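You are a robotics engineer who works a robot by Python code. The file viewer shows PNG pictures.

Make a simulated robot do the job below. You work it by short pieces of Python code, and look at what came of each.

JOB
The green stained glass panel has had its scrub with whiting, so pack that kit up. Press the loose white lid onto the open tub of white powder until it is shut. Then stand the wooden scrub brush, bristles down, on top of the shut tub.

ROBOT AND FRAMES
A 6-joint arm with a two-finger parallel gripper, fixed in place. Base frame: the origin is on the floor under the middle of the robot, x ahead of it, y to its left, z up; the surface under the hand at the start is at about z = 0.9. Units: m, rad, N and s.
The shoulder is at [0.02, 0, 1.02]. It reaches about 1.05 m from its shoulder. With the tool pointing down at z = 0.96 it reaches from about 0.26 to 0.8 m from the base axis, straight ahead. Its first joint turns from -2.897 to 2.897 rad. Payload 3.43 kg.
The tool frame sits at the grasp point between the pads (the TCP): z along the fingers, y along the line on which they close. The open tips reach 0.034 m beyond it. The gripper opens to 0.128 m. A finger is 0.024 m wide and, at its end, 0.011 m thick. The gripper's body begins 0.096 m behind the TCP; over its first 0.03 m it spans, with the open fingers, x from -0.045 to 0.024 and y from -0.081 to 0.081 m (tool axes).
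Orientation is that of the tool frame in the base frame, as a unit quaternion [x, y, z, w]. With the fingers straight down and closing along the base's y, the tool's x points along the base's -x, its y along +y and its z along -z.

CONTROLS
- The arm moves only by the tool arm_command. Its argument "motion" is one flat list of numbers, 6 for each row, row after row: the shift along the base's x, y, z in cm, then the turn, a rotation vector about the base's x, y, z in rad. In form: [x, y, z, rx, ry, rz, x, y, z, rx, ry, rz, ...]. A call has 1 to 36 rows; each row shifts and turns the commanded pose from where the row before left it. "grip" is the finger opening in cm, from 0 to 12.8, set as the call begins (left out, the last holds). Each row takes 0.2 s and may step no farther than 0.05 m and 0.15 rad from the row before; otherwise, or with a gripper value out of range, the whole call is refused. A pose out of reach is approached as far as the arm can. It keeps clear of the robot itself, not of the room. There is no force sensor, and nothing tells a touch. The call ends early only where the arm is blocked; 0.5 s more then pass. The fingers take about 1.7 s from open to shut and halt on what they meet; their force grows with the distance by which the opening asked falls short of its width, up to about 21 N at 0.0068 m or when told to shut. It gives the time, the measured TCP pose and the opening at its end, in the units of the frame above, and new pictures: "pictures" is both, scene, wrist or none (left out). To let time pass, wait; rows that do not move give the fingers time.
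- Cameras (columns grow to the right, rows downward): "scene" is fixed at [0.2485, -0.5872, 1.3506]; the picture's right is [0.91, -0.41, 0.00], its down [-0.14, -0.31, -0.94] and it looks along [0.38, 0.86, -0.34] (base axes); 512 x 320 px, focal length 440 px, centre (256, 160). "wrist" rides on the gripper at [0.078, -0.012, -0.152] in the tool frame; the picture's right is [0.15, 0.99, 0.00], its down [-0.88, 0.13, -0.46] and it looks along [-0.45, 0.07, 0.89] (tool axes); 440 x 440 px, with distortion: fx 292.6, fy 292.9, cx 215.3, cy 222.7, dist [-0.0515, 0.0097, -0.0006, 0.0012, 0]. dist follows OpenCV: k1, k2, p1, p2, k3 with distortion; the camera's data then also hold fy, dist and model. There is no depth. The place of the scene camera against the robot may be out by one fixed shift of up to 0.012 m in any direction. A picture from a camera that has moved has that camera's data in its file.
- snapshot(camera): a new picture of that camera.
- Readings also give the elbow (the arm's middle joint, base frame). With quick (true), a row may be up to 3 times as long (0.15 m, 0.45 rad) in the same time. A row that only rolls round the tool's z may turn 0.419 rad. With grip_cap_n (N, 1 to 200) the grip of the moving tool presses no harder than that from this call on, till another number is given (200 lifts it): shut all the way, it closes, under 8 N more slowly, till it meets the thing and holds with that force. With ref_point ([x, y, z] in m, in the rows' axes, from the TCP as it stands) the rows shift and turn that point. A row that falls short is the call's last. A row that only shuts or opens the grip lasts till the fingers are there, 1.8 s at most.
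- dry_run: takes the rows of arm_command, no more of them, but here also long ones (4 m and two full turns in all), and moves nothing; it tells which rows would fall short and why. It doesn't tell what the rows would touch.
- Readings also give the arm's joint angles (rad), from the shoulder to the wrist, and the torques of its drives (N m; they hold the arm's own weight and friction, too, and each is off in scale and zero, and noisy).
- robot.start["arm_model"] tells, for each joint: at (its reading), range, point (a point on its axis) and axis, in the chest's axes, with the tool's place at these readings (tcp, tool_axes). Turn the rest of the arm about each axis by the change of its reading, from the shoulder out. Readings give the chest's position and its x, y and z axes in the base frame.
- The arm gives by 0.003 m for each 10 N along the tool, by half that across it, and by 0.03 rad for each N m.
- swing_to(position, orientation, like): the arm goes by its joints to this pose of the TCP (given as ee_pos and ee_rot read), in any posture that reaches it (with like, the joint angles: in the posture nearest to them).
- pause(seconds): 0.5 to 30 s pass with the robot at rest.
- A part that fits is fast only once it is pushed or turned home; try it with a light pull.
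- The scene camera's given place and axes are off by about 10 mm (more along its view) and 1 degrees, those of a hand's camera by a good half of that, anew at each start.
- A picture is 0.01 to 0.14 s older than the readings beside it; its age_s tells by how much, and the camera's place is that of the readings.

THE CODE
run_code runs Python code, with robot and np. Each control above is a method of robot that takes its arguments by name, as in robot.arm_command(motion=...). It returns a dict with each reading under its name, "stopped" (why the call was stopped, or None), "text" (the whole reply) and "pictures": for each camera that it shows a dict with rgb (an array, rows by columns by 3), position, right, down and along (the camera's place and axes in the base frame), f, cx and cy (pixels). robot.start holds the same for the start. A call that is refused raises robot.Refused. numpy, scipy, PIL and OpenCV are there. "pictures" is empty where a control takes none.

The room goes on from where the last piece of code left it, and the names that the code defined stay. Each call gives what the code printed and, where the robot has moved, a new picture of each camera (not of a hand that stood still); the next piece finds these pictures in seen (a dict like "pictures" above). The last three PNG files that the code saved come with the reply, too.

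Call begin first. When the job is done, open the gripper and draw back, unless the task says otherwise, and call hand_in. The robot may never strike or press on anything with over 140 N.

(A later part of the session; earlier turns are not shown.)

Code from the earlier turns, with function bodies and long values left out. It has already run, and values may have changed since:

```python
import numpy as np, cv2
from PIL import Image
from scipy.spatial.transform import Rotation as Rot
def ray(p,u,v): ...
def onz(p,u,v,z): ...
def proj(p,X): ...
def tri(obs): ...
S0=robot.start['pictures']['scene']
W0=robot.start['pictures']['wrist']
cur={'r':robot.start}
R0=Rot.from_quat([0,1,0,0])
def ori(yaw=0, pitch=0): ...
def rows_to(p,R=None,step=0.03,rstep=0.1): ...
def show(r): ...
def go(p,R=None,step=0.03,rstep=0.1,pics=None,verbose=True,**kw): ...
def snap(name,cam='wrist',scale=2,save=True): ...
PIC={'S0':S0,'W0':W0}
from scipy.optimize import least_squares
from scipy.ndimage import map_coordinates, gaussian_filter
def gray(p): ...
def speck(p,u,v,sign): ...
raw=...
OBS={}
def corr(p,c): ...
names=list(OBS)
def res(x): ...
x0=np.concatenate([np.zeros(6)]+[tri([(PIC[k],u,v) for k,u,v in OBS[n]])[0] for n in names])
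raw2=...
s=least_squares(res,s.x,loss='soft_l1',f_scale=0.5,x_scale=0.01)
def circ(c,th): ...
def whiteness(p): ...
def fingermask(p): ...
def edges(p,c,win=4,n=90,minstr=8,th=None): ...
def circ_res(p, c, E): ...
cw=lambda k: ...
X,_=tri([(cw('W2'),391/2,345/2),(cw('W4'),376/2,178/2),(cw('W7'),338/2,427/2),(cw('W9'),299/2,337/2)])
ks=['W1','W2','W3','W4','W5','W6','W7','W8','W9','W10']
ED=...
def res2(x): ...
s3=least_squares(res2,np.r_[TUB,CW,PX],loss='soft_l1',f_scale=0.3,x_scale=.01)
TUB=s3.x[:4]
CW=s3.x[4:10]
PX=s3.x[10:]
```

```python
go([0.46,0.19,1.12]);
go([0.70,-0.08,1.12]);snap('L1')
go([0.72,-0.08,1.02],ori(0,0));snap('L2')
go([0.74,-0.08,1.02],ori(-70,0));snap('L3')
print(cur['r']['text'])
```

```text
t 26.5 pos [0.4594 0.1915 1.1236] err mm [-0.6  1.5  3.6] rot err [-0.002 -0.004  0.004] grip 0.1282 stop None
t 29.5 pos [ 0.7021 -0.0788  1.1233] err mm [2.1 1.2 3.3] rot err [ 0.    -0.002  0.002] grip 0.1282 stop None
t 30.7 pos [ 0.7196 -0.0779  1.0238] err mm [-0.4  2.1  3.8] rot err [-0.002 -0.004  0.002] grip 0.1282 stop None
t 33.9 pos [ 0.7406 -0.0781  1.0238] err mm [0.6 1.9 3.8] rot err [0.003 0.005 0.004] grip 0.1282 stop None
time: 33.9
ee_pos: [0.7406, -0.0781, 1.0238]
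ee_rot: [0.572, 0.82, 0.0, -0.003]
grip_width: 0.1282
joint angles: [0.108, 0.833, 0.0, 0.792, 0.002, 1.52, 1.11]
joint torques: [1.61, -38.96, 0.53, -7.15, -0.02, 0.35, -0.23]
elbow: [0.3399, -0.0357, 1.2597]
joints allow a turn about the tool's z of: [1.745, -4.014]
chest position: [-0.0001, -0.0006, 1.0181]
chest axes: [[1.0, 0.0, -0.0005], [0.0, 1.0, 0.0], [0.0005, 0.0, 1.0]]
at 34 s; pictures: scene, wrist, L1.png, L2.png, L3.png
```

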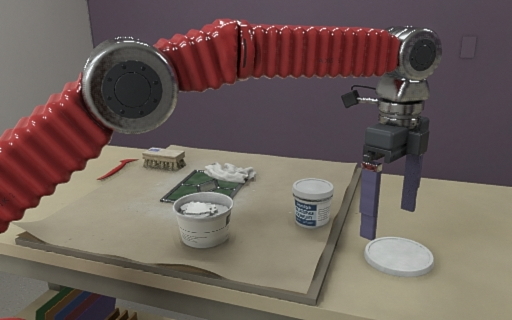

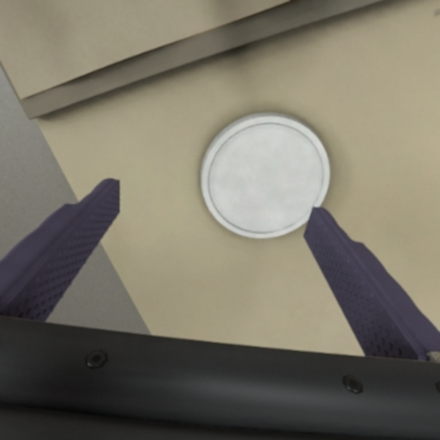

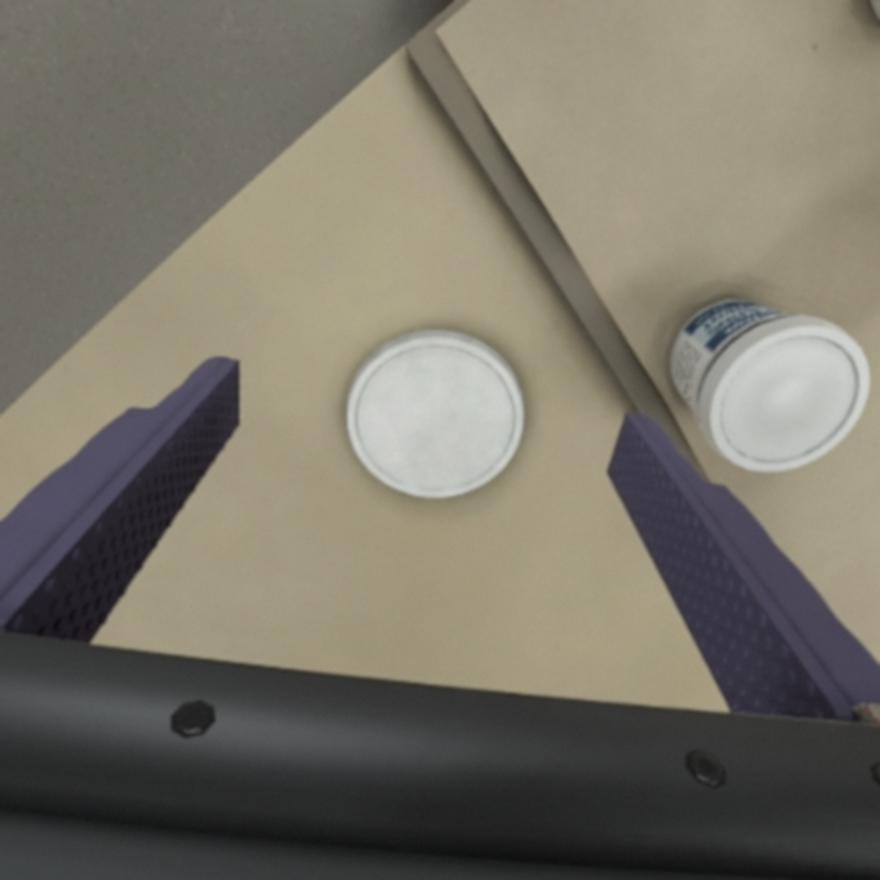

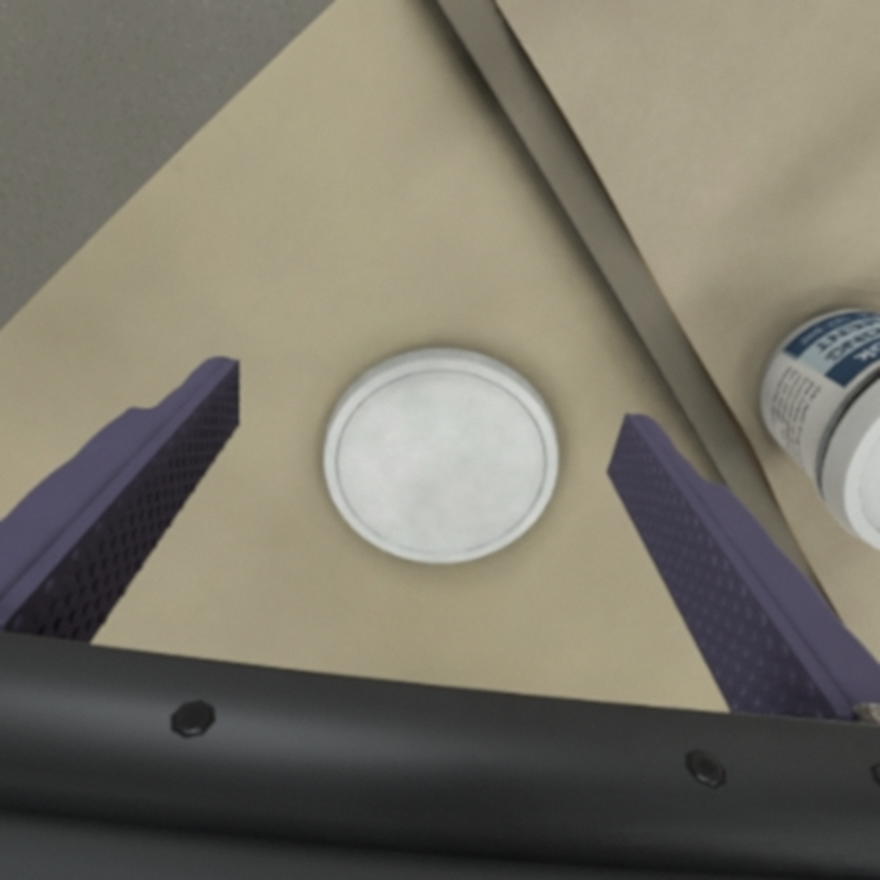

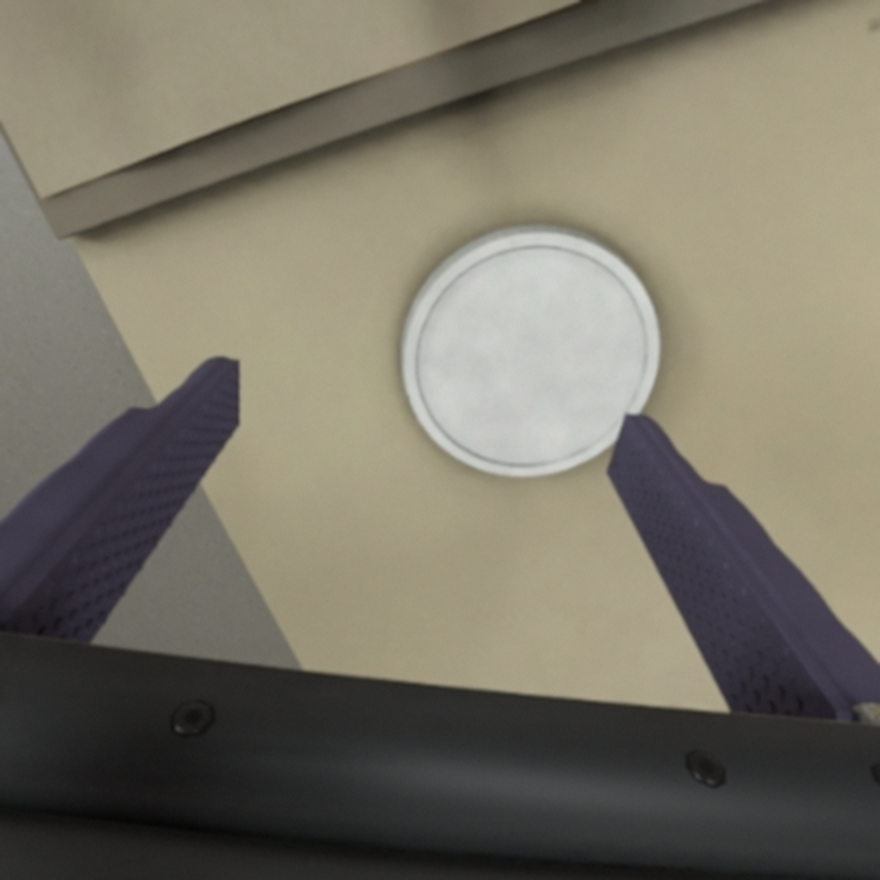

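```python
def ring(p,c,win=3,n=90,minstr=2,th=None):
    th=np.linspace(0,2*np.pi,n,endpoint=False) if th is None else th
    uv=proj(p,circ(c,th));uv2=proj(p,circ(c,th+0.01))
    g=gray(p);g=gaussian_filter(g,2)-gaussian_filter(g,0.6);fm=fingermask(p);out=[]
    for a,b,t in zip(uv,uv2,th):
        tg=(b-a)/np.linalg.norm(b-a);nn=np.array([tg[1],-tg[0]])
        if not(6<a[0]<g.shape[1]-7 and 6<a[1]<g.shape[0]-7) or fm[int(a[1]),int(a[0])]:continue
        ss=np.arange(-win,win+.01,.1)
        d=sum(map_coordinates(g,[(a[1]+ss*nn[1]+k*tg[1]),(a[0]+ss*nn[0]+k*tg[0])],order=3,prefilter=True) for k in(-1,0,1))/3
        i=d.argmax()
        if d[i]>minstr and 0<i<len(ss)-1: out.append(a+ss[i]*nn)
    return np.array(out)
X,_=tri([(cw('L1'),435/2,420/2),(cw('L2'),441/2,462/2),(cw('L3'),531/2,358/2)]);print(X,_)
r0=np.linalg.norm(onz(cw('L2'),337/2,460/2,X[2])-onz(cw('L2'),545/2,460/2,X[2]))/2;print(r0)
LR=np.r_[X,r0];lk=['L1','L2','L3']
for win in(3,2,2):
    EL={k:ring(cw(k),LR,win) for k in lk}
    f=least_squares(lambda c:np.concatenate([circ_res(cw(k),c,EL[k]) for k in lk]),LR,loss='soft_l1',f_scale=0.3,x_scale=.01);LR=f.x;print(LR,f.fun.std(),[len(e) for e in EL.values()])
for k in lk:
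    f=least_squares(lambda c:circ_res(cw(k),np.r_[c[:2],LR[2],c[2]],EL[k]),LR[[0,1,3]],loss='soft_l1',f_scale=.3,x_scale=.01)
    E=edges(cw(k),np.r_[f.x[:2],LR[2],0.06],4,n=24)
    P=np.array([onz(cw(k),*e,LR[2]) for e in E])
    print(k,f.x,f.fun.std().round(2),(np.linalg.norm(P[:,:2]-f.x[:2],axis=1)*1000).round(1))
def crop(p,box,sc,name,over=None):
    x0,y0,x1,y1=box
    im=cv2.resize(np.ascontiguousarray(p['rgb'][y0:y1,x0:x1]),None,fx=sc,fy=sc,interpolation=cv2.INTER_CUBIC)
    for uv,col in (over or []):
        for u,v in uv: cv2.circle(im,(int(round((u-x0+.5)*sc-.5)),int(round((v-y0+.5)*sc-.5))),1,col,-1)
    if name: Image.fromarray(im).save(name+'.png')
    return im
crop(S0,(350,220,450,290),10,'lidz');crop(S0,(155,180,255,260),10,'tubz');
```

```text
[ 0.786  -0.0624  0.9017] [array([ 0.1, -0.4]), array([ 0.4, -0.1]), array([0.4, 0.7])]
0.05506079444940642
[ 0.7842 -0.0633  0.9098  0.0535] 0.39641493328806593 [80, 60, 80]
[ 0.7842 -0.0632  0.9103  0.0534] 0.47292063619158764 [80, 83, 85]
[ 0.7842 -0.0632  0.9104  0.0534] 0.47615206216893585 [80, 83, 86]
L1 [ 0.7837 -0.0634  0.0533] 0.13 [60.3 60.7 60.3 60.3 60.5 60.3 59.9 60.3 60.4 59.6 63.2 63.8 63.9 63.9
 59.5 59.7 59.5 60.  59.9 60.  60.3 60.5 60.3 60.3]
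L2 [ 0.7853 -0.0636  0.0536] 0.09 [60.6 60.4 60.6 60.5 60.2 60.1 60.2 60.1 60.6 60.  63.6 63.7 59.6 60.
 60.4 60.  60.2 60.5 60.4 60.6]
L3 [ 0.7839 -0.063   0.0533] 0.1 [59.9 59.8 59.7 59.7 59.8 59.4 59.3 59.3 62.6 62.6 62.6 62.  60.  60.4
 59.7 60.  60.  59.8 59.9 59.6 60.  59.9]
at 34 s; pictures: lidz.png, tubz.png
```

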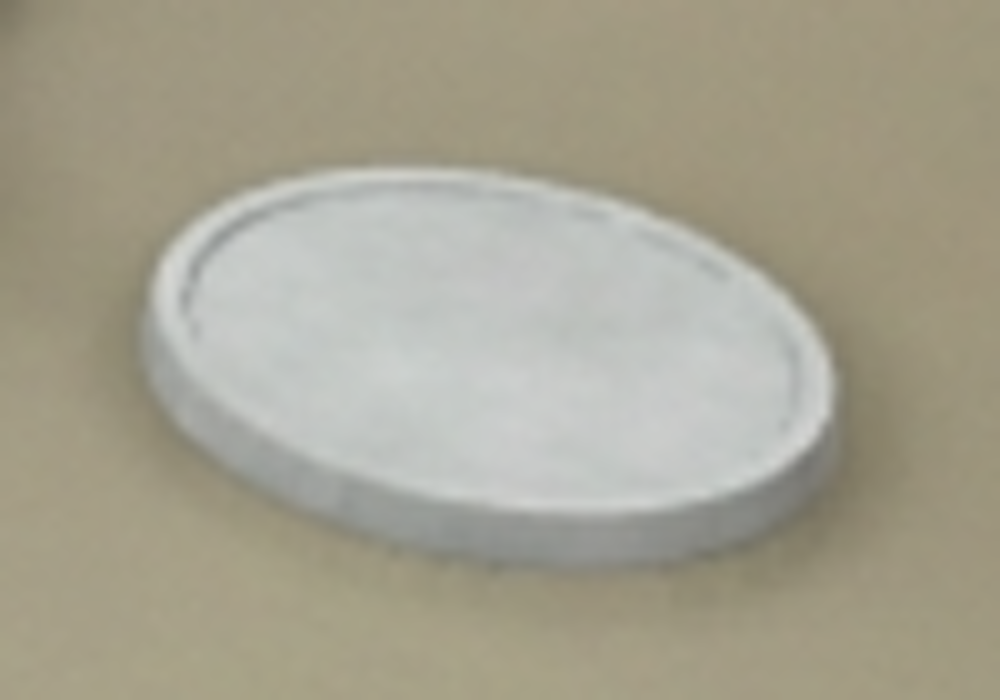

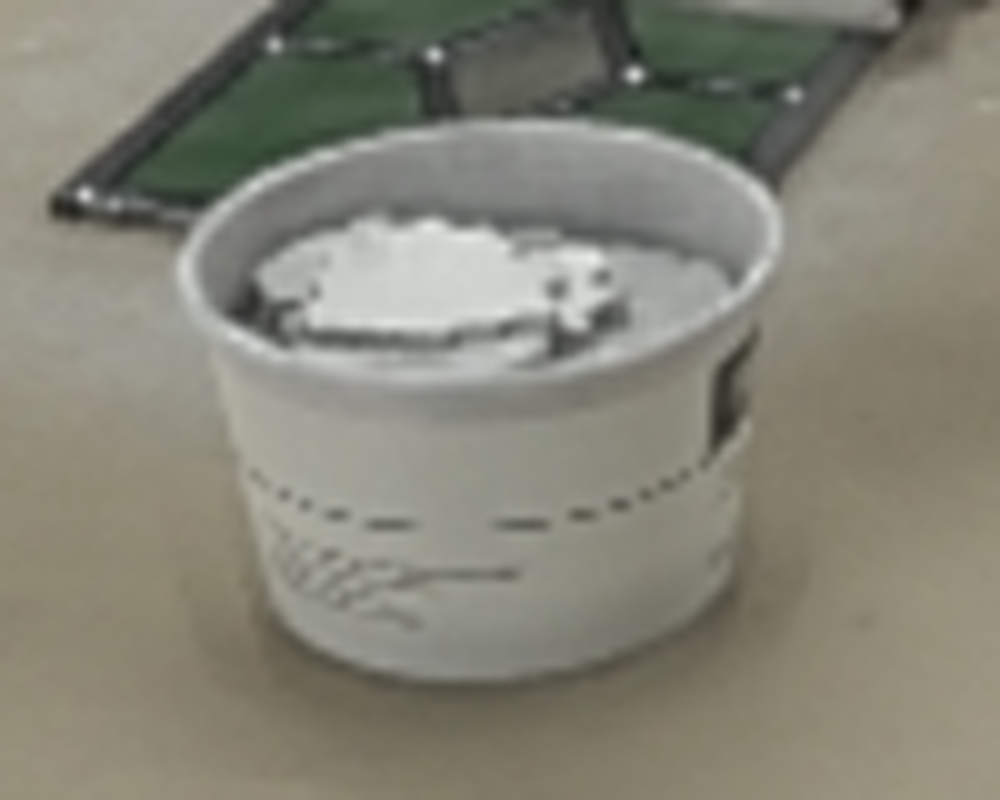

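```python
go([0.76,-0.065,1.02],ori(0,0));snap('F0',save=False)
def grip(w,n=1,**kw):
    r=robot.arm_command(motion=[0.]*6*n,grip=w,**kw);cur['r']=r;show(r);return r
grip(6);snap('F1',save=False)
grip(0);snap('F2',save=False)
grip(12.8);snap('F3',save=False)
ims=[crop(PIC[k],(90,165,340,255),6,None) for k in('F0','F1','F2')]
Image.fromarray(np.vstack(ims)).save('fing.png')
```

```text
t 36.9 pos [ 0.7604 -0.0629  1.0242] err mm [0.4 2.1 4.2] rot err [-0.002  0.004 -0.002] grip 0.1282 stop None
t 38.2 pos [ 0.7607 -0.0631  1.0246] err mm [0.7 1.9 4.6] rot err [-0.002  0.006 -0.002] grip 0.0596 stop None
t 39.6 pos [ 0.7607 -0.0631  1.0245] err mm [0.7 1.9 4.5] rot err [-0.004  0.002 -0.002] grip 0.0 stop None
t 41.8 pos [ 0.7604 -0.0633  1.0247] err mm [0.4 1.7 4.7] rot err [ 0.004  0.004 -0.002] grip 0.1275 stop None
at 42 s; pictures: scene, wrist, fing.png
```

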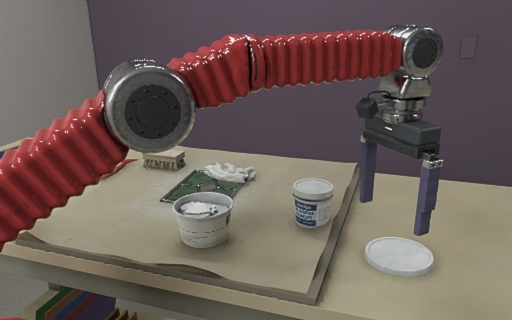

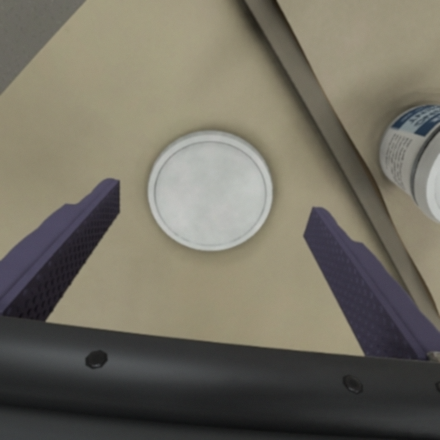

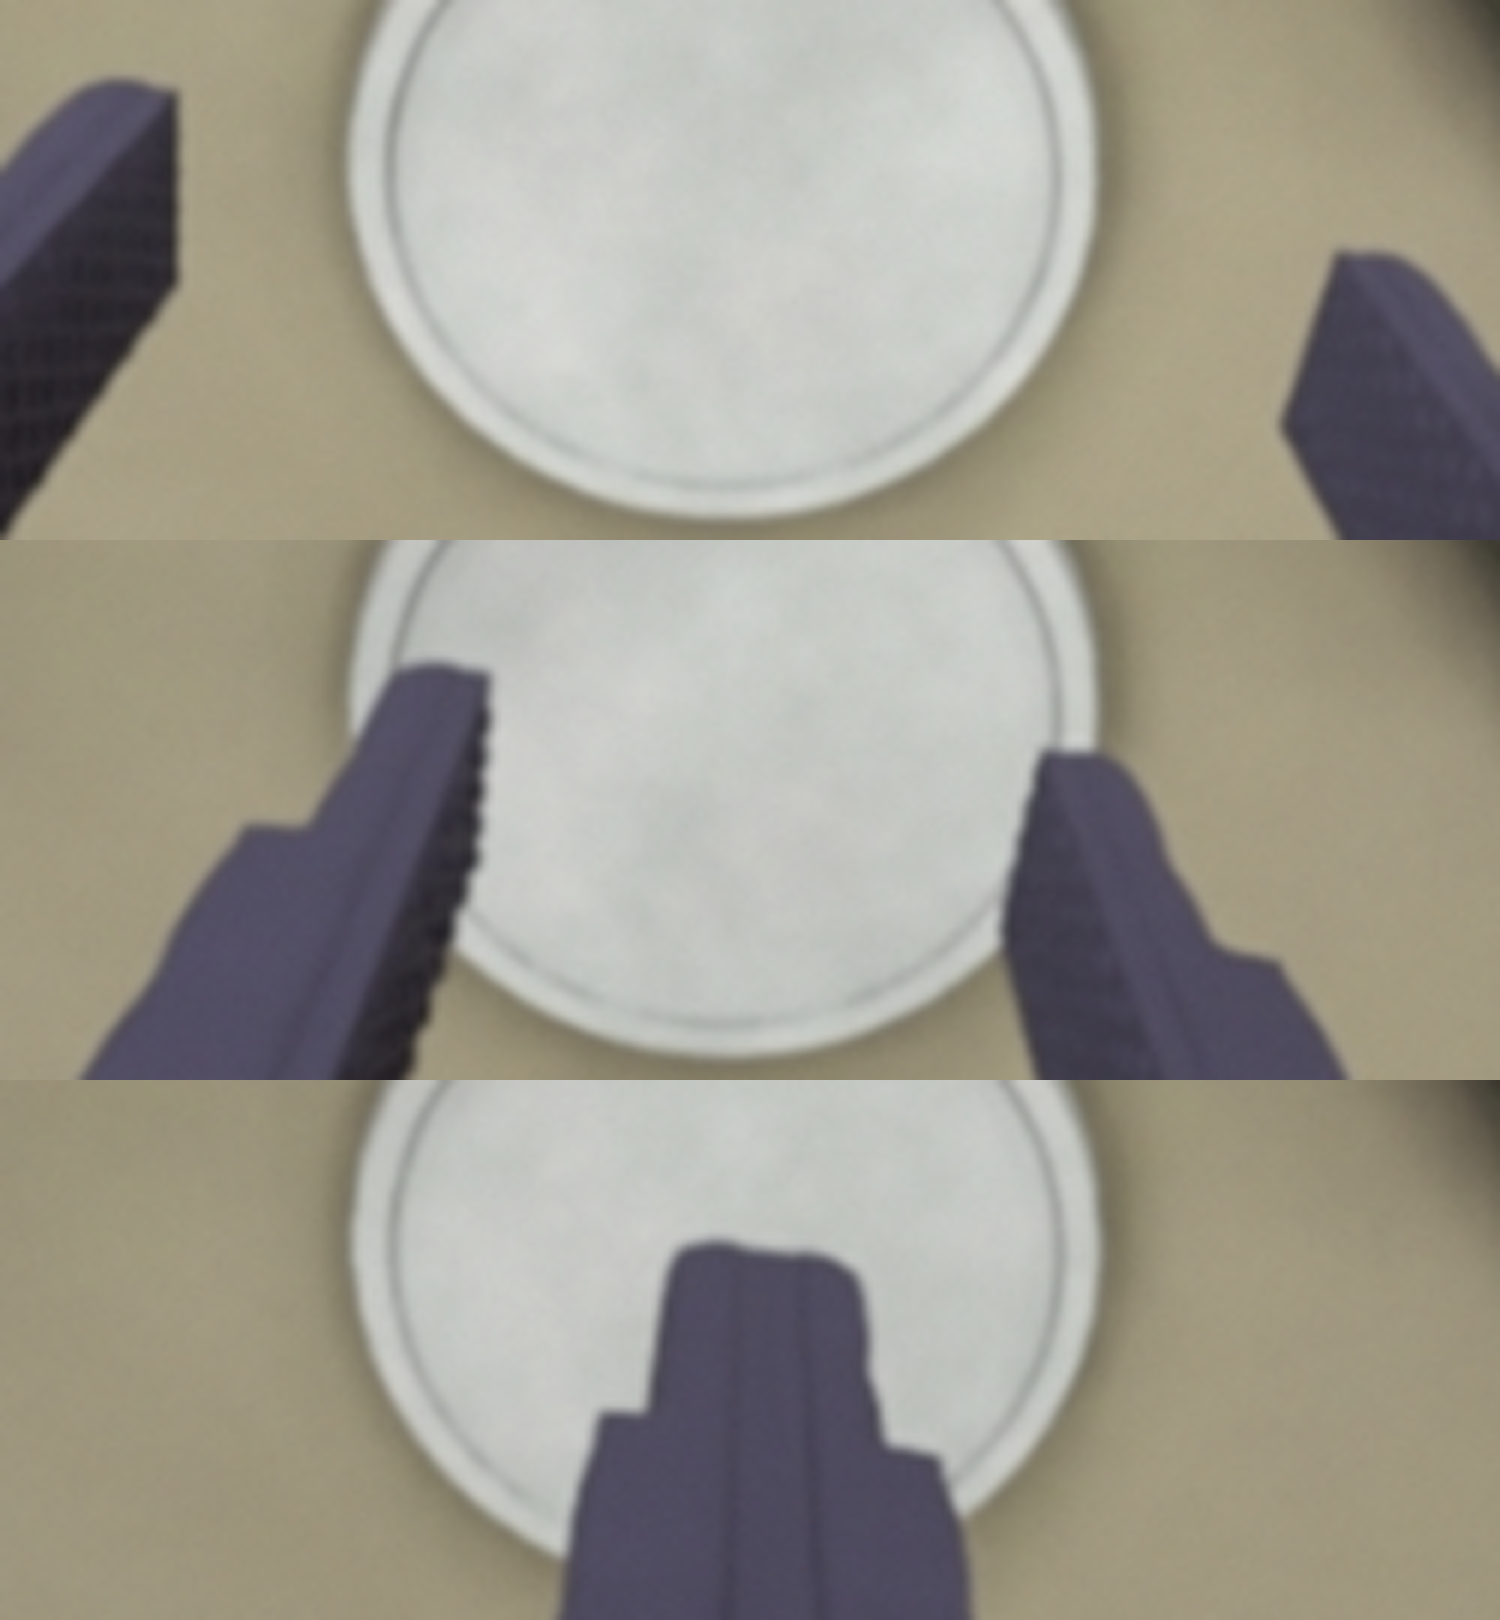

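```python
def c2uv(x,y,x0=90,y0=165,sc=6): return ((x+.5)/sc-.5+x0,(y+.5)/sc-.5+y0)
FO=[(1,-1,.1282,178,91),(-1,-1,.1282,179,286),(1,1,.1282,1337,250),(-1,1,.1282,1281,425),(1,-1,.0596,491,135),(1,1,.0596,1042,210),(-1,1,.0596,1001,390),(1,0,0,770,172)]
# nominal camera in tool frame from start reading (exact orientation)
Rt=R0.as_matrix()
WT={k:W0[k] for k in('f','fy','cx','cy','dist')}
WT['position']=Rt.T@(W0['position']-W0['ee_pos'])
for k in('right','down','along'):WT[k]=Rt.T@W0[k]
print(WT)
for sx,sy,w,x,y in FO: print(sx,sy,w,onz(corr(WT,CW),*c2uv(x,y),0.034))
lk=['L1','L2','L3','F0','F3']
EL={k:ring(cw(k),LR,3) for k in lk}
def res3(x):
    c=x[10:16];g,hw=x[8:10]
    fr=[proj(corr(WT,c),[sx*hw,sy*(w+g)/2,0.034])[0]-c2uv(a,b) for sx,sy,w,a,b in FO]
    return np.concatenate([res(x[10:])]+[0.3*circ_res(corr(PIC[k],c),x[:4],ED[k]) for k in ks]+[0.3*circ_res(corr(PIC[k],c),x[4:8],EL[k]) for k in lk]+[2*np.ravel(fr)])
s4=least_squares(res3,np.r_[TUB,LR,0.002,0.012,CW,PX],loss='soft_l1',f_scale=0.5,x_scale=.01)
print(s4.x[:16],s4.x[16:].reshape(-1,3),s4.fun[-16:]/2)
TUB=s4.x[:4];LR=s4.x[4:8];CW=s4.x[10:16];PX=s4.x[16:]
for k in ks:
    f=least_squares(lambda c:circ_res(cw(k),np.r_[c[:2],TUB[2],c[2]],ED[k]),TUB[[0,1,3]],loss='soft_l1',f_scale=.3,x_scale=.01)
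    print(k,len(ED[k]),f.x,f.fun.std().round(2))
for k in lk:
    f=least_squares(lambda c:circ_res(cw(k),np.r_[c[:2],LR[2],c[2]],EL[k]),LR[[0,1,3]],loss='soft_l1',f_scale=.3,x_scale=.01)
    print(k,f.x,f.fun.std().round(2))
```

```text
{'f': 292.6, 'fy': 292.9, 'cx': 215.3, 'cy': 222.7, 'dist': array([-0.0515,  0.0097, -0.0006,  0.0012,  0.    ]), 'position': array([ 0.0779, -0.0105, -0.1527]), 'right': array([0.1463, 0.9893, 0.0005]), 'down': array([-0.8803,  0.1304, -0.4562]), 'along': array([-0.4514,  0.0663,  0.8898])}
1 -1 0.1282 [ 0.0105 -0.0646  0.034 ]
-1 -1 0.1282 [-0.0135 -0.0645  0.034 ]
1 1 0.1282 [0.0109 0.0676 0.034 ]
-1 1 0.1282 [-0.0124  0.0677  0.034 ]
1 -1 0.0596 [ 0.0104 -0.0297  0.034 ]
1 1 0.0596 [0.0107 0.0329 0.034 ]
-1 1 0.0596 [-0.0127  0.0332  0.034 ]
1 0 0 [0.0107 0.0017 0.034 ]
[ 0.4832  0.1505  0.9826  0.0584  0.7841 -0.0635  0.9094  0.0535  0.0032
  0.0117 -0.0008 -0.0062  0.0006 -0.002   0.0006  0.0008] [[0.6881 0.1683 0.9114]
 [0.6669 0.3147 0.9126]
 [0.2421 0.2643 0.9146]
 [0.2326 0.2566 0.9143]
 [0.2983 0.2326 0.9137]
 [0.284  0.2575 0.9144]
 [0.3693 0.3526 0.9134]
 [0.539  0.0987 0.912 ]] [-0.1231  0.0485 -0.2389 -0.6649 -0.5466  0.0569 -0.6866  0.1085 -0.5999
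 -0.2874  0.0426 -0.0645 -0.3118 -0.0843 -0.3936 -0.0613]
W1 64 [0.4825 0.1503 0.0581] 0.23
W2 90 [0.4835 0.1508 0.0585] 0.18
W3 56 [0.4834 0.1505 0.0585] 0.15
W4 90 [0.4843 0.1508 0.0583] 0.15
W5 90 [0.4831 0.1505 0.0585] 0.18
W6 90 [0.4825 0.1511 0.0583] 0.14
W7 84 [0.4827 0.1511 0.0584] 0.25
W8 66 [0.4828 0.1506 0.0584] 0.17
W9 75 [0.4841 0.1501 0.0586] 0.29
W10 74 [0.4828 0.1494 0.0587] 0.33
L1 [ 0.7838 -0.0636  0.0534] 0.11
L2 [ 0.7852 -0.0644  0.0538] 0.08
L3 [ 0.7831 -0.0631  0.0535] 0.08
F0 [ 0.7838 -0.0629  0.0535] 0.1
F3 [ 0.7847 -0.0639  0.0536] 0.09
at 42 s; pictures: none, as the robot has not moved
```

```python
print(robot.dry_run(motion=[2.4,0,-6,0,0,0, 0,0,-3,0,0,0])['text'])
grip(12.8,3)
go([0.7838,-0.0653,0.96],ori(0,0),step=0.015);p=snap('G0')
def toolcam(p):
    q=corr(WT,CW);q['rgb']=p['rgb'];return q
def fit_lid_tool(p,c0,fixr=0.0535,wins=(6,3,2)):
    q=toolcam(p);c=np.r_[c0,fixr]
    for win in wins:
        E=ring(q,c,win)
        f=least_squares(lambda x:circ_res(q,np.r_[x,fixr],E),c[:3],loss='soft_l1',f_scale=.3,x_scale=.01);c=np.r_[f.x,fixr]
    print('lid in tool mm',(c[:3]*1000).round(1),len(E),f.fun.std().round(2));return c,E
def to_tool(p,X): return Rot.from_quat(p['ee_rot']).inv().apply(np.array(X)-p['ee_pos'])
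print(to_tool(p,LR[:3]));c,E=fit_lid_tool(p,to_tool(p,LR[:3]))
print(cur['r']['text'])
```

```text
every row is in reach
t 42.5 pos [ 0.7604 -0.0633  1.0247] err mm [0.4 1.7 4.7] rot err [ 0.004  0.004 -0.002] grip 0.1275 stop None
t 44.1 pos [ 0.7837 -0.0627  0.9647] err mm [-0.1  2.6  4.7] rot err [0.002 0.    0.   ] grip 0.1275 stop None
[-0.0004 -0.0009  0.0553]
lid in tool mm [ 0.1 -0.8 52.4] 88 0.15
time: 44.1
ee_pos: [0.7837, -0.0627, 0.9647]
ee_rot: [0.0, 1.0, 0.001, 0.0]
grip_width: 0.1275
joint angles: [0.082, 1.033, 0.0, 0.569, 0.002, 1.536, -0.08]
joint torques: [2.06, -42.15, 0.35, -6.92, -0.1, 0.33, -0.09]
elbow: [0.3811, -0.0314, 1.189]
joints allow a turn about the tool's z of: [2.967, -2.793]
chest position: [0.0, -0.0006, 1.0181]
chest axes: [[1.0, 0.0, -0.0005], [0.0, 1.0, 0.0], [0.0005, 0.0, 1.0]]
at 44 s; pictures: scene, wrist, G0.png
```

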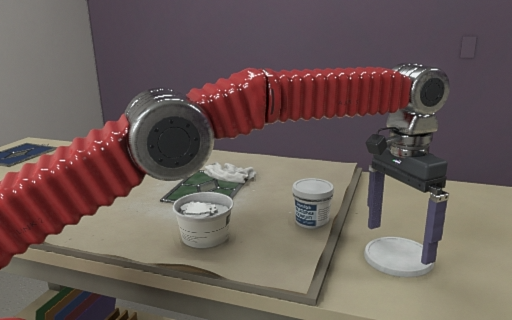

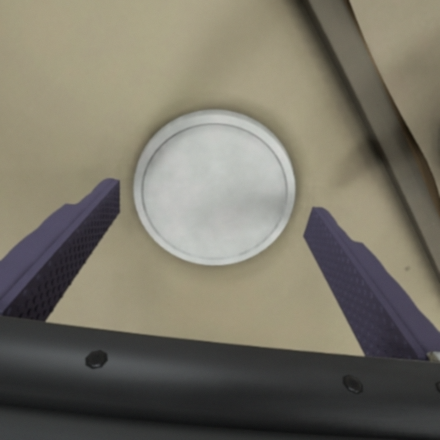

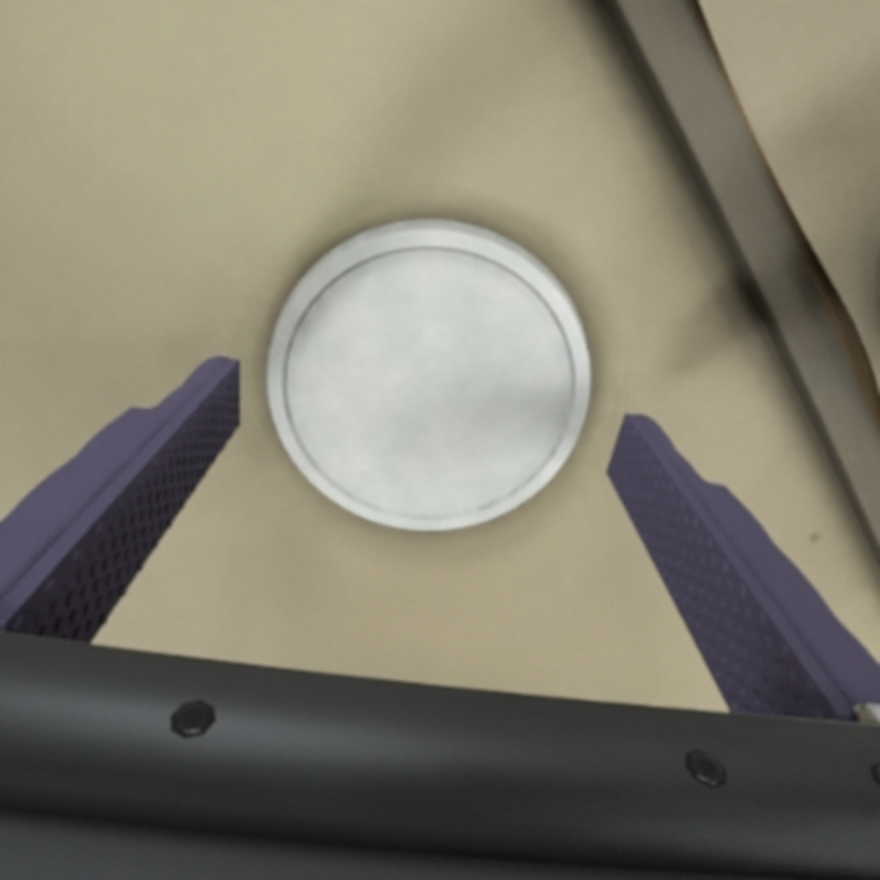

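```python
go([0.7838,-0.0660,0.946],step=0.005);p=snap('G1',save=False)
c,E=fit_lid_tool(p,[0,0,0.039]);print(cur['r']['joint torques'])
if abs(c[1])<0.0015:
    go([0.7838,-0.0660,0.935],step=0.004);p=snap('G2')
    c,E=fit_lid_tool(p,[0,0,0.028]);print(cur['r']['joint torques'])
crop(snap('s','scene',save=False),(350,200,460,290),10,'sz');
```

```text
t 45.0 pos [ 0.7846 -0.0632  0.9485] err mm [0.8 2.8 2.5] rot err [0. 0. 0.] grip 0.1275 stop None
lid in tool mm [ 0.2  0.1 38. ] 83 0.09
[2.01, -43.36, 0.32, -6.79, 0.0, 0.19, -0.11]
t 45.8 pos [ 0.7836 -0.0631  0.9395] err mm [-0.2  2.9  4.5] rot err [0. 0. 0.] grip 0.1275 stop None
lid in tool mm [-0.1 -0.7 27.4] 83 0.12
[1.79, -43.25, 0.5, -7.22, -0.01, 0.23, -0.18]
at 46 s; pictures: scene, wrist, G2.png, sz.png
```

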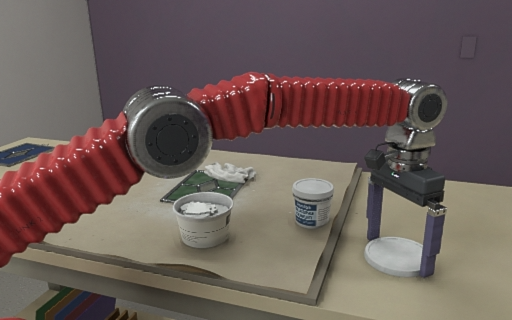

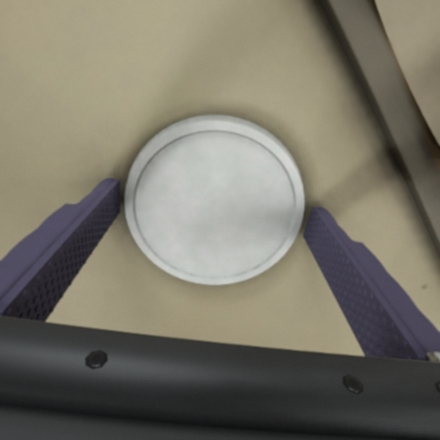

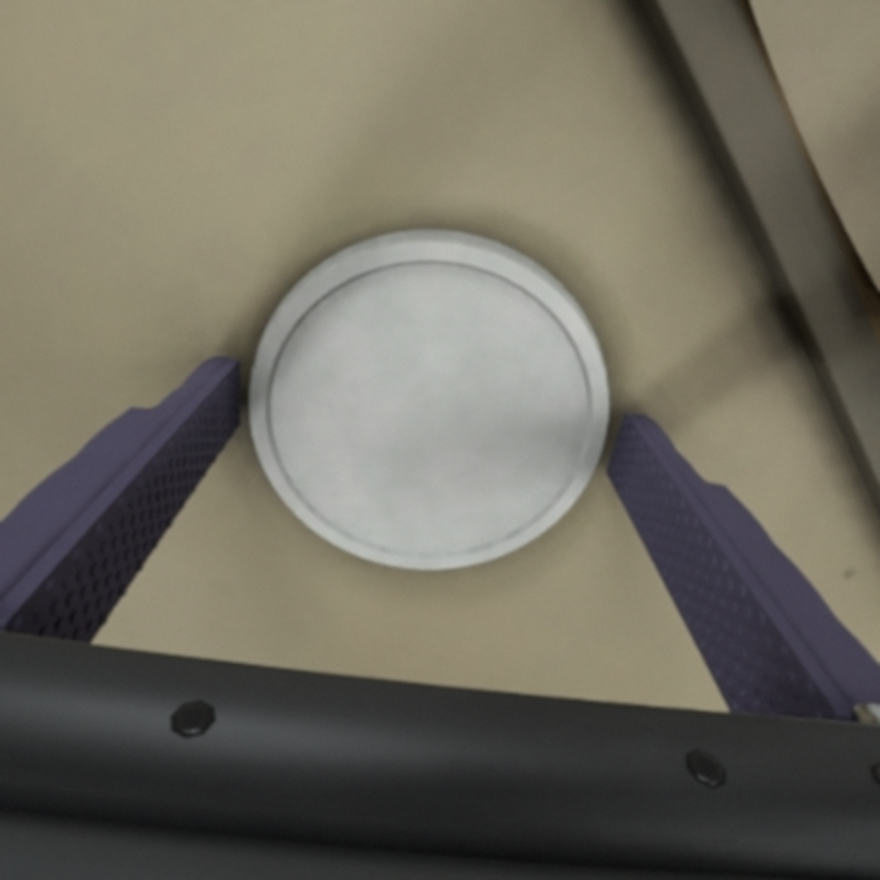

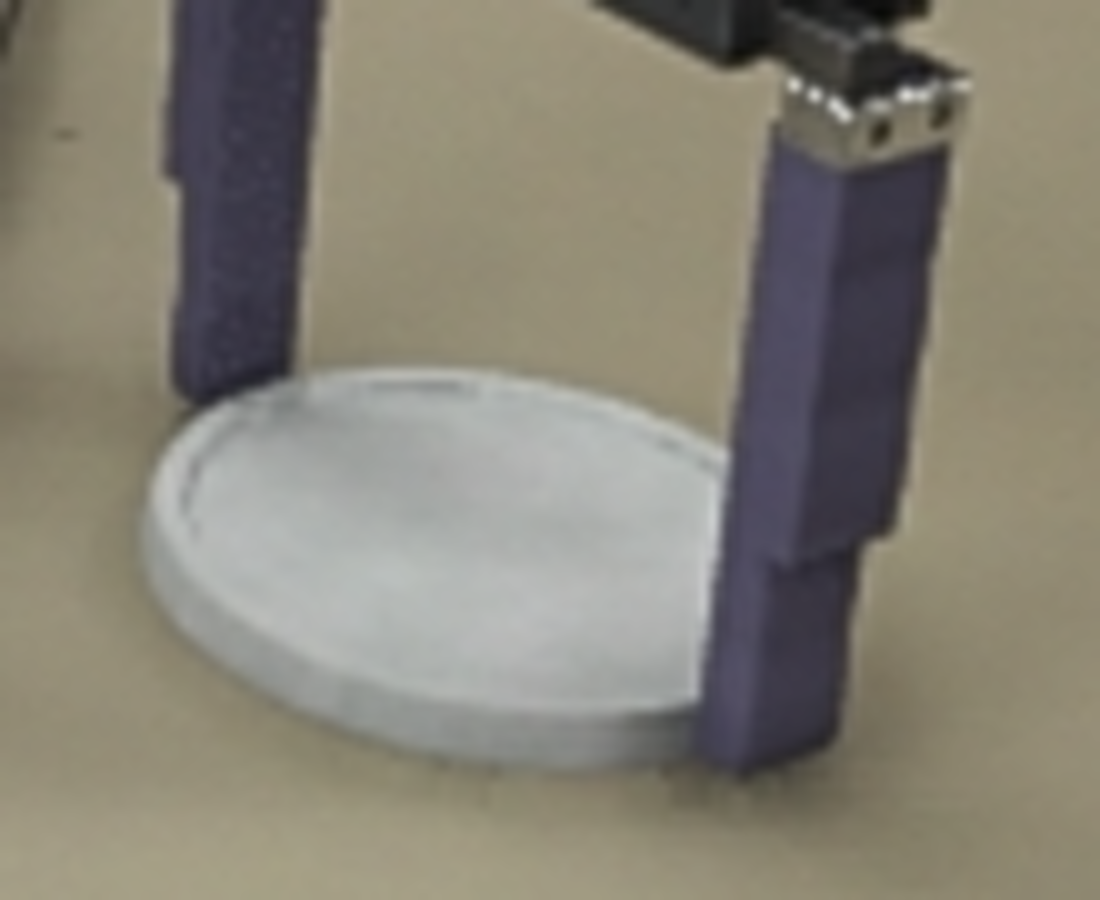

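```python
go([0.7838,-0.0662,0.9315],step=0.002);print(cur['r']['joint torques'])
p=snap('G3',save=False);c,E=fit_lid_tool(p,[0,0,0.025])
a=crop(snap('s','scene',save=False),(350,220,460,290),10,None)
grip(10.5,3)
p=snap('G4',save=False);c,E=fit_lid_tool(p,c[:3]);print(cur['r']['joint torques'])
go([0.7838,-0.0662,0.96],step=0.007)
p=snap('G5');c,E=fit_lid_tool(p,c[:3]);print(cur['r']['joint torques'])
b=crop(snap('s','scene',save=False),(350,210,460,290),10,None)
Image.fromarray(np.vstack([a,b])).save('sz.png')
```

```text
t 46.6 pos [ 0.7833 -0.063   0.9357] err mm [-0.5  3.2  4.2] rot err [0. 0. 0.] grip 0.1275 stop None
[2.05, -42.57, 0.68, -6.37, 0.01, 0.19, -0.22]
lid in tool mm [-0.4 -0.2 24.3] 83 0.1
t 47.7 pos [ 0.7836 -0.0631  0.9351] err mm [-0.2  3.1  3.6] rot err [0. 0. 0.] grip 0.123 stop None
lid in tool mm [ 0.2 -0.1 23.3] 84 0.1
[1.62, -43.23, 0.59, -6.98, -0.04, 0.25, -0.13]
t 49.2 pos [ 0.7826 -0.0646  0.9635] err mm [-1.2  1.6  3.5] rot err [0. 0. 0.] grip 0.123 stop None
lid in tool mm [ 0.2 -0.1 23.3] 83 0.11
[1.96, -42.64, 0.64, -7.09, -0.09, 0.34, -0.13]
at 49 s; pictures: scene, wrist, G5.png, sz.png
```

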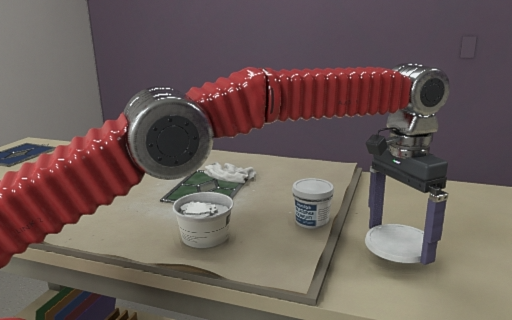

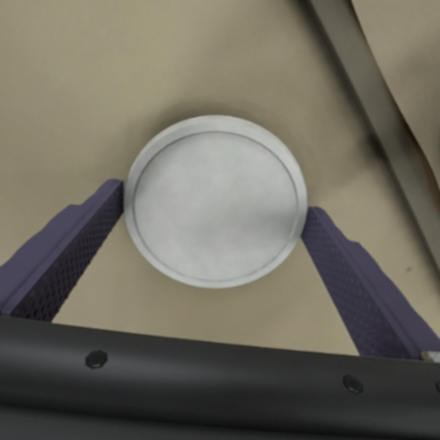

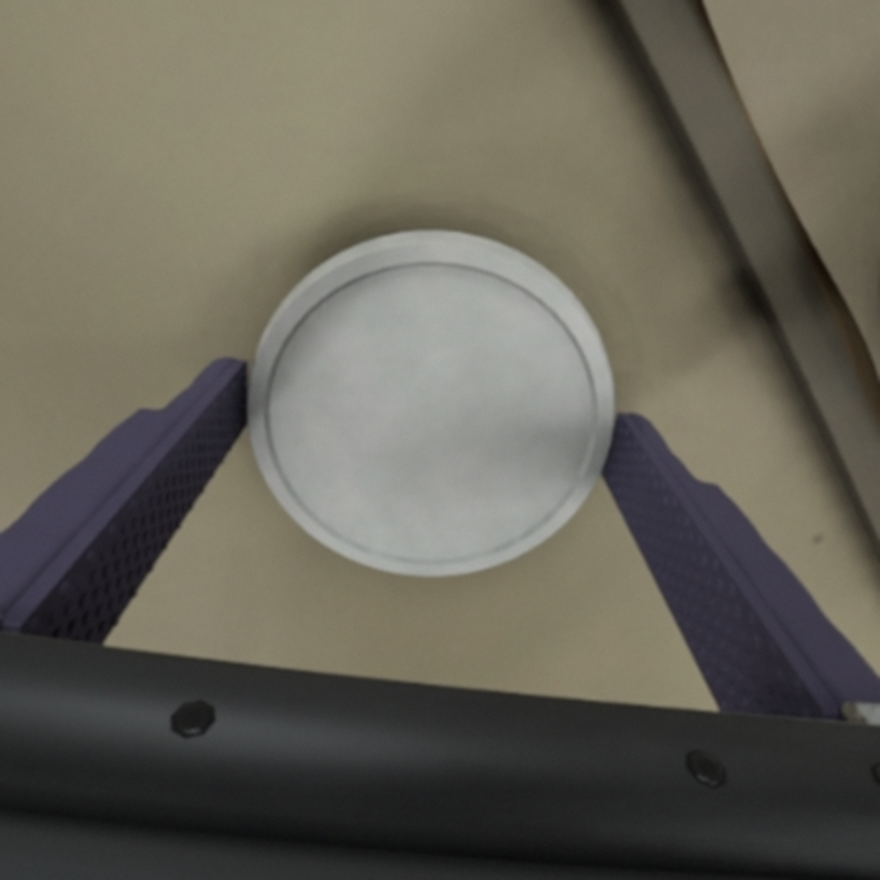

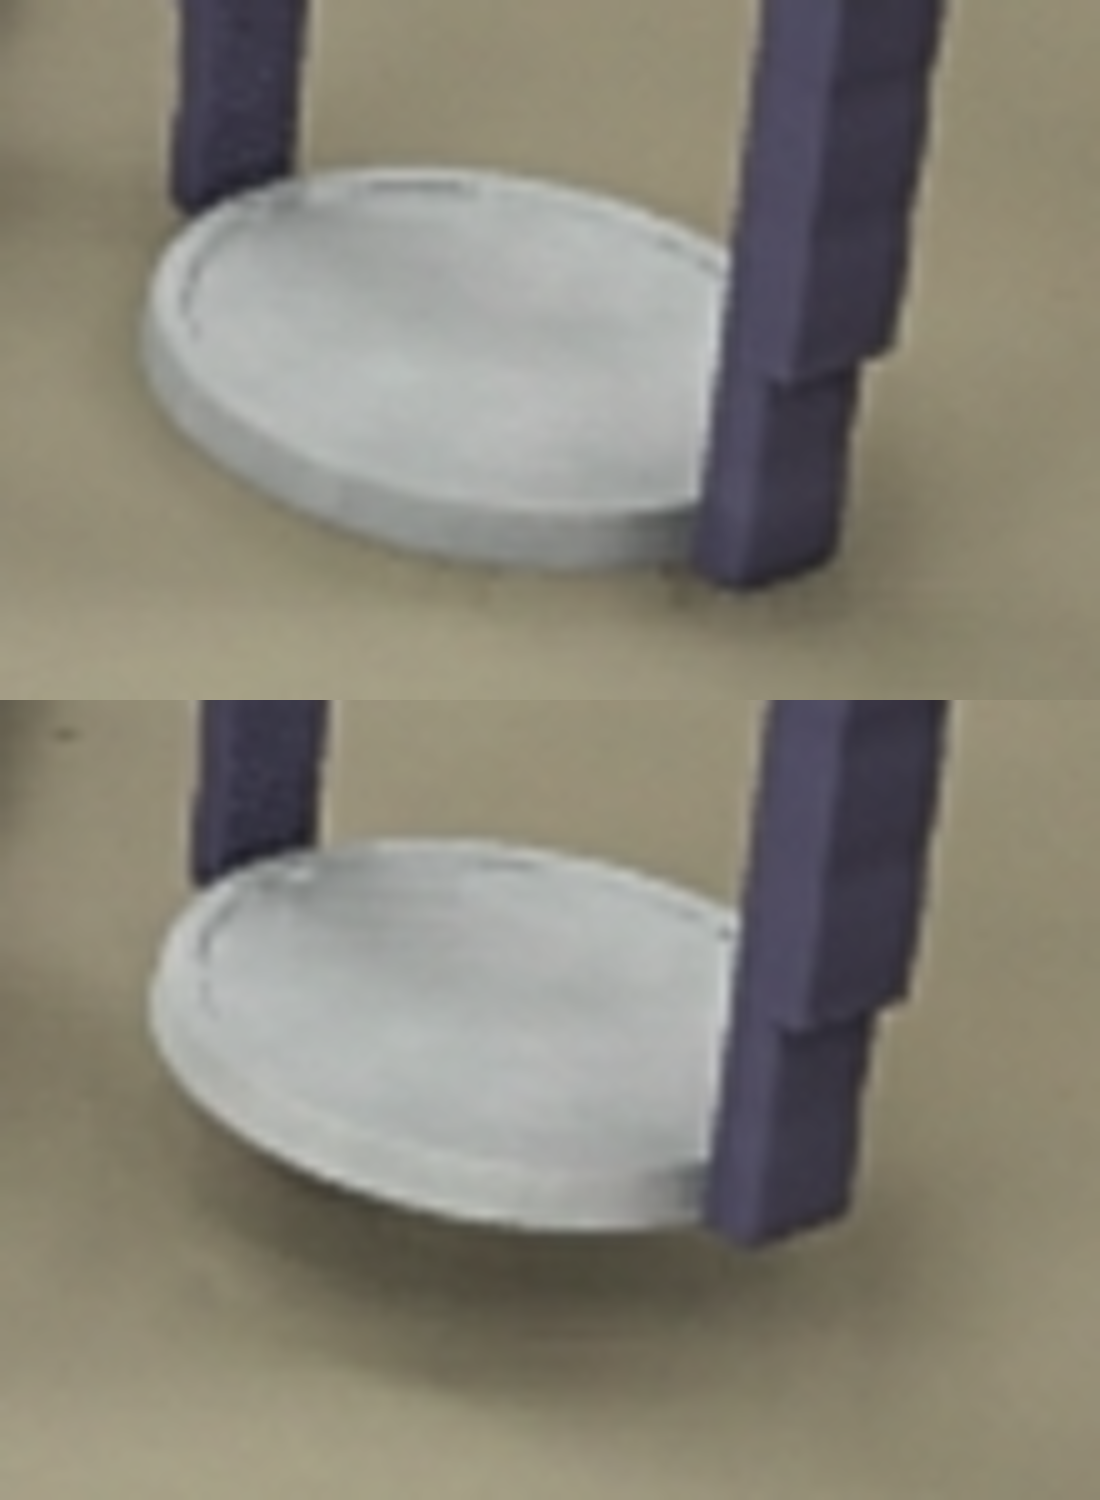

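```python
go([0.76,-0.066,1.09],step=0.02)
go([0.4832,0.1485,1.09],step=0.025)
p=snap('H0');c,E=fit_lid_tool(p,[0,0,0.0233])
go([0.4832,0.1485,1.045],step=0.012)
p=snap('H1');c,E=fit_lid_tool(p,[0,0,0.0233])
q=cw('H1');crop(q,(100,60,330,300),5,'ov',[(proj(q,circ(TUB,np.linspace(0,6.28,60))),(255,0,0))]);
```

```text
t 50.8 pos [ 0.7622 -0.0623  1.0678] err mm [  2.2   3.7 -22.2] rot err [0. 0. 0.] grip 0.123 stop None
t 54.4 pos [0.485  0.151  1.0694] err mm [  1.8   2.5 -20.6] rot err [ 0.    -0.002  0.   ] grip 0.123 stop None
lid in tool mm [ 0.1 -0.1 23.3] 84 0.09
t 55.7 pos [0.486  0.1512 1.0246] err mm [  2.8   2.7 -20.4] rot err [0. 0. 0.] grip 0.123 stop None
lid in tool mm [ 0.1 -0.1 23.3] 84 0.09
at 56 s; pictures: scene, wrist, H0.png, H1.png, ov.png
```

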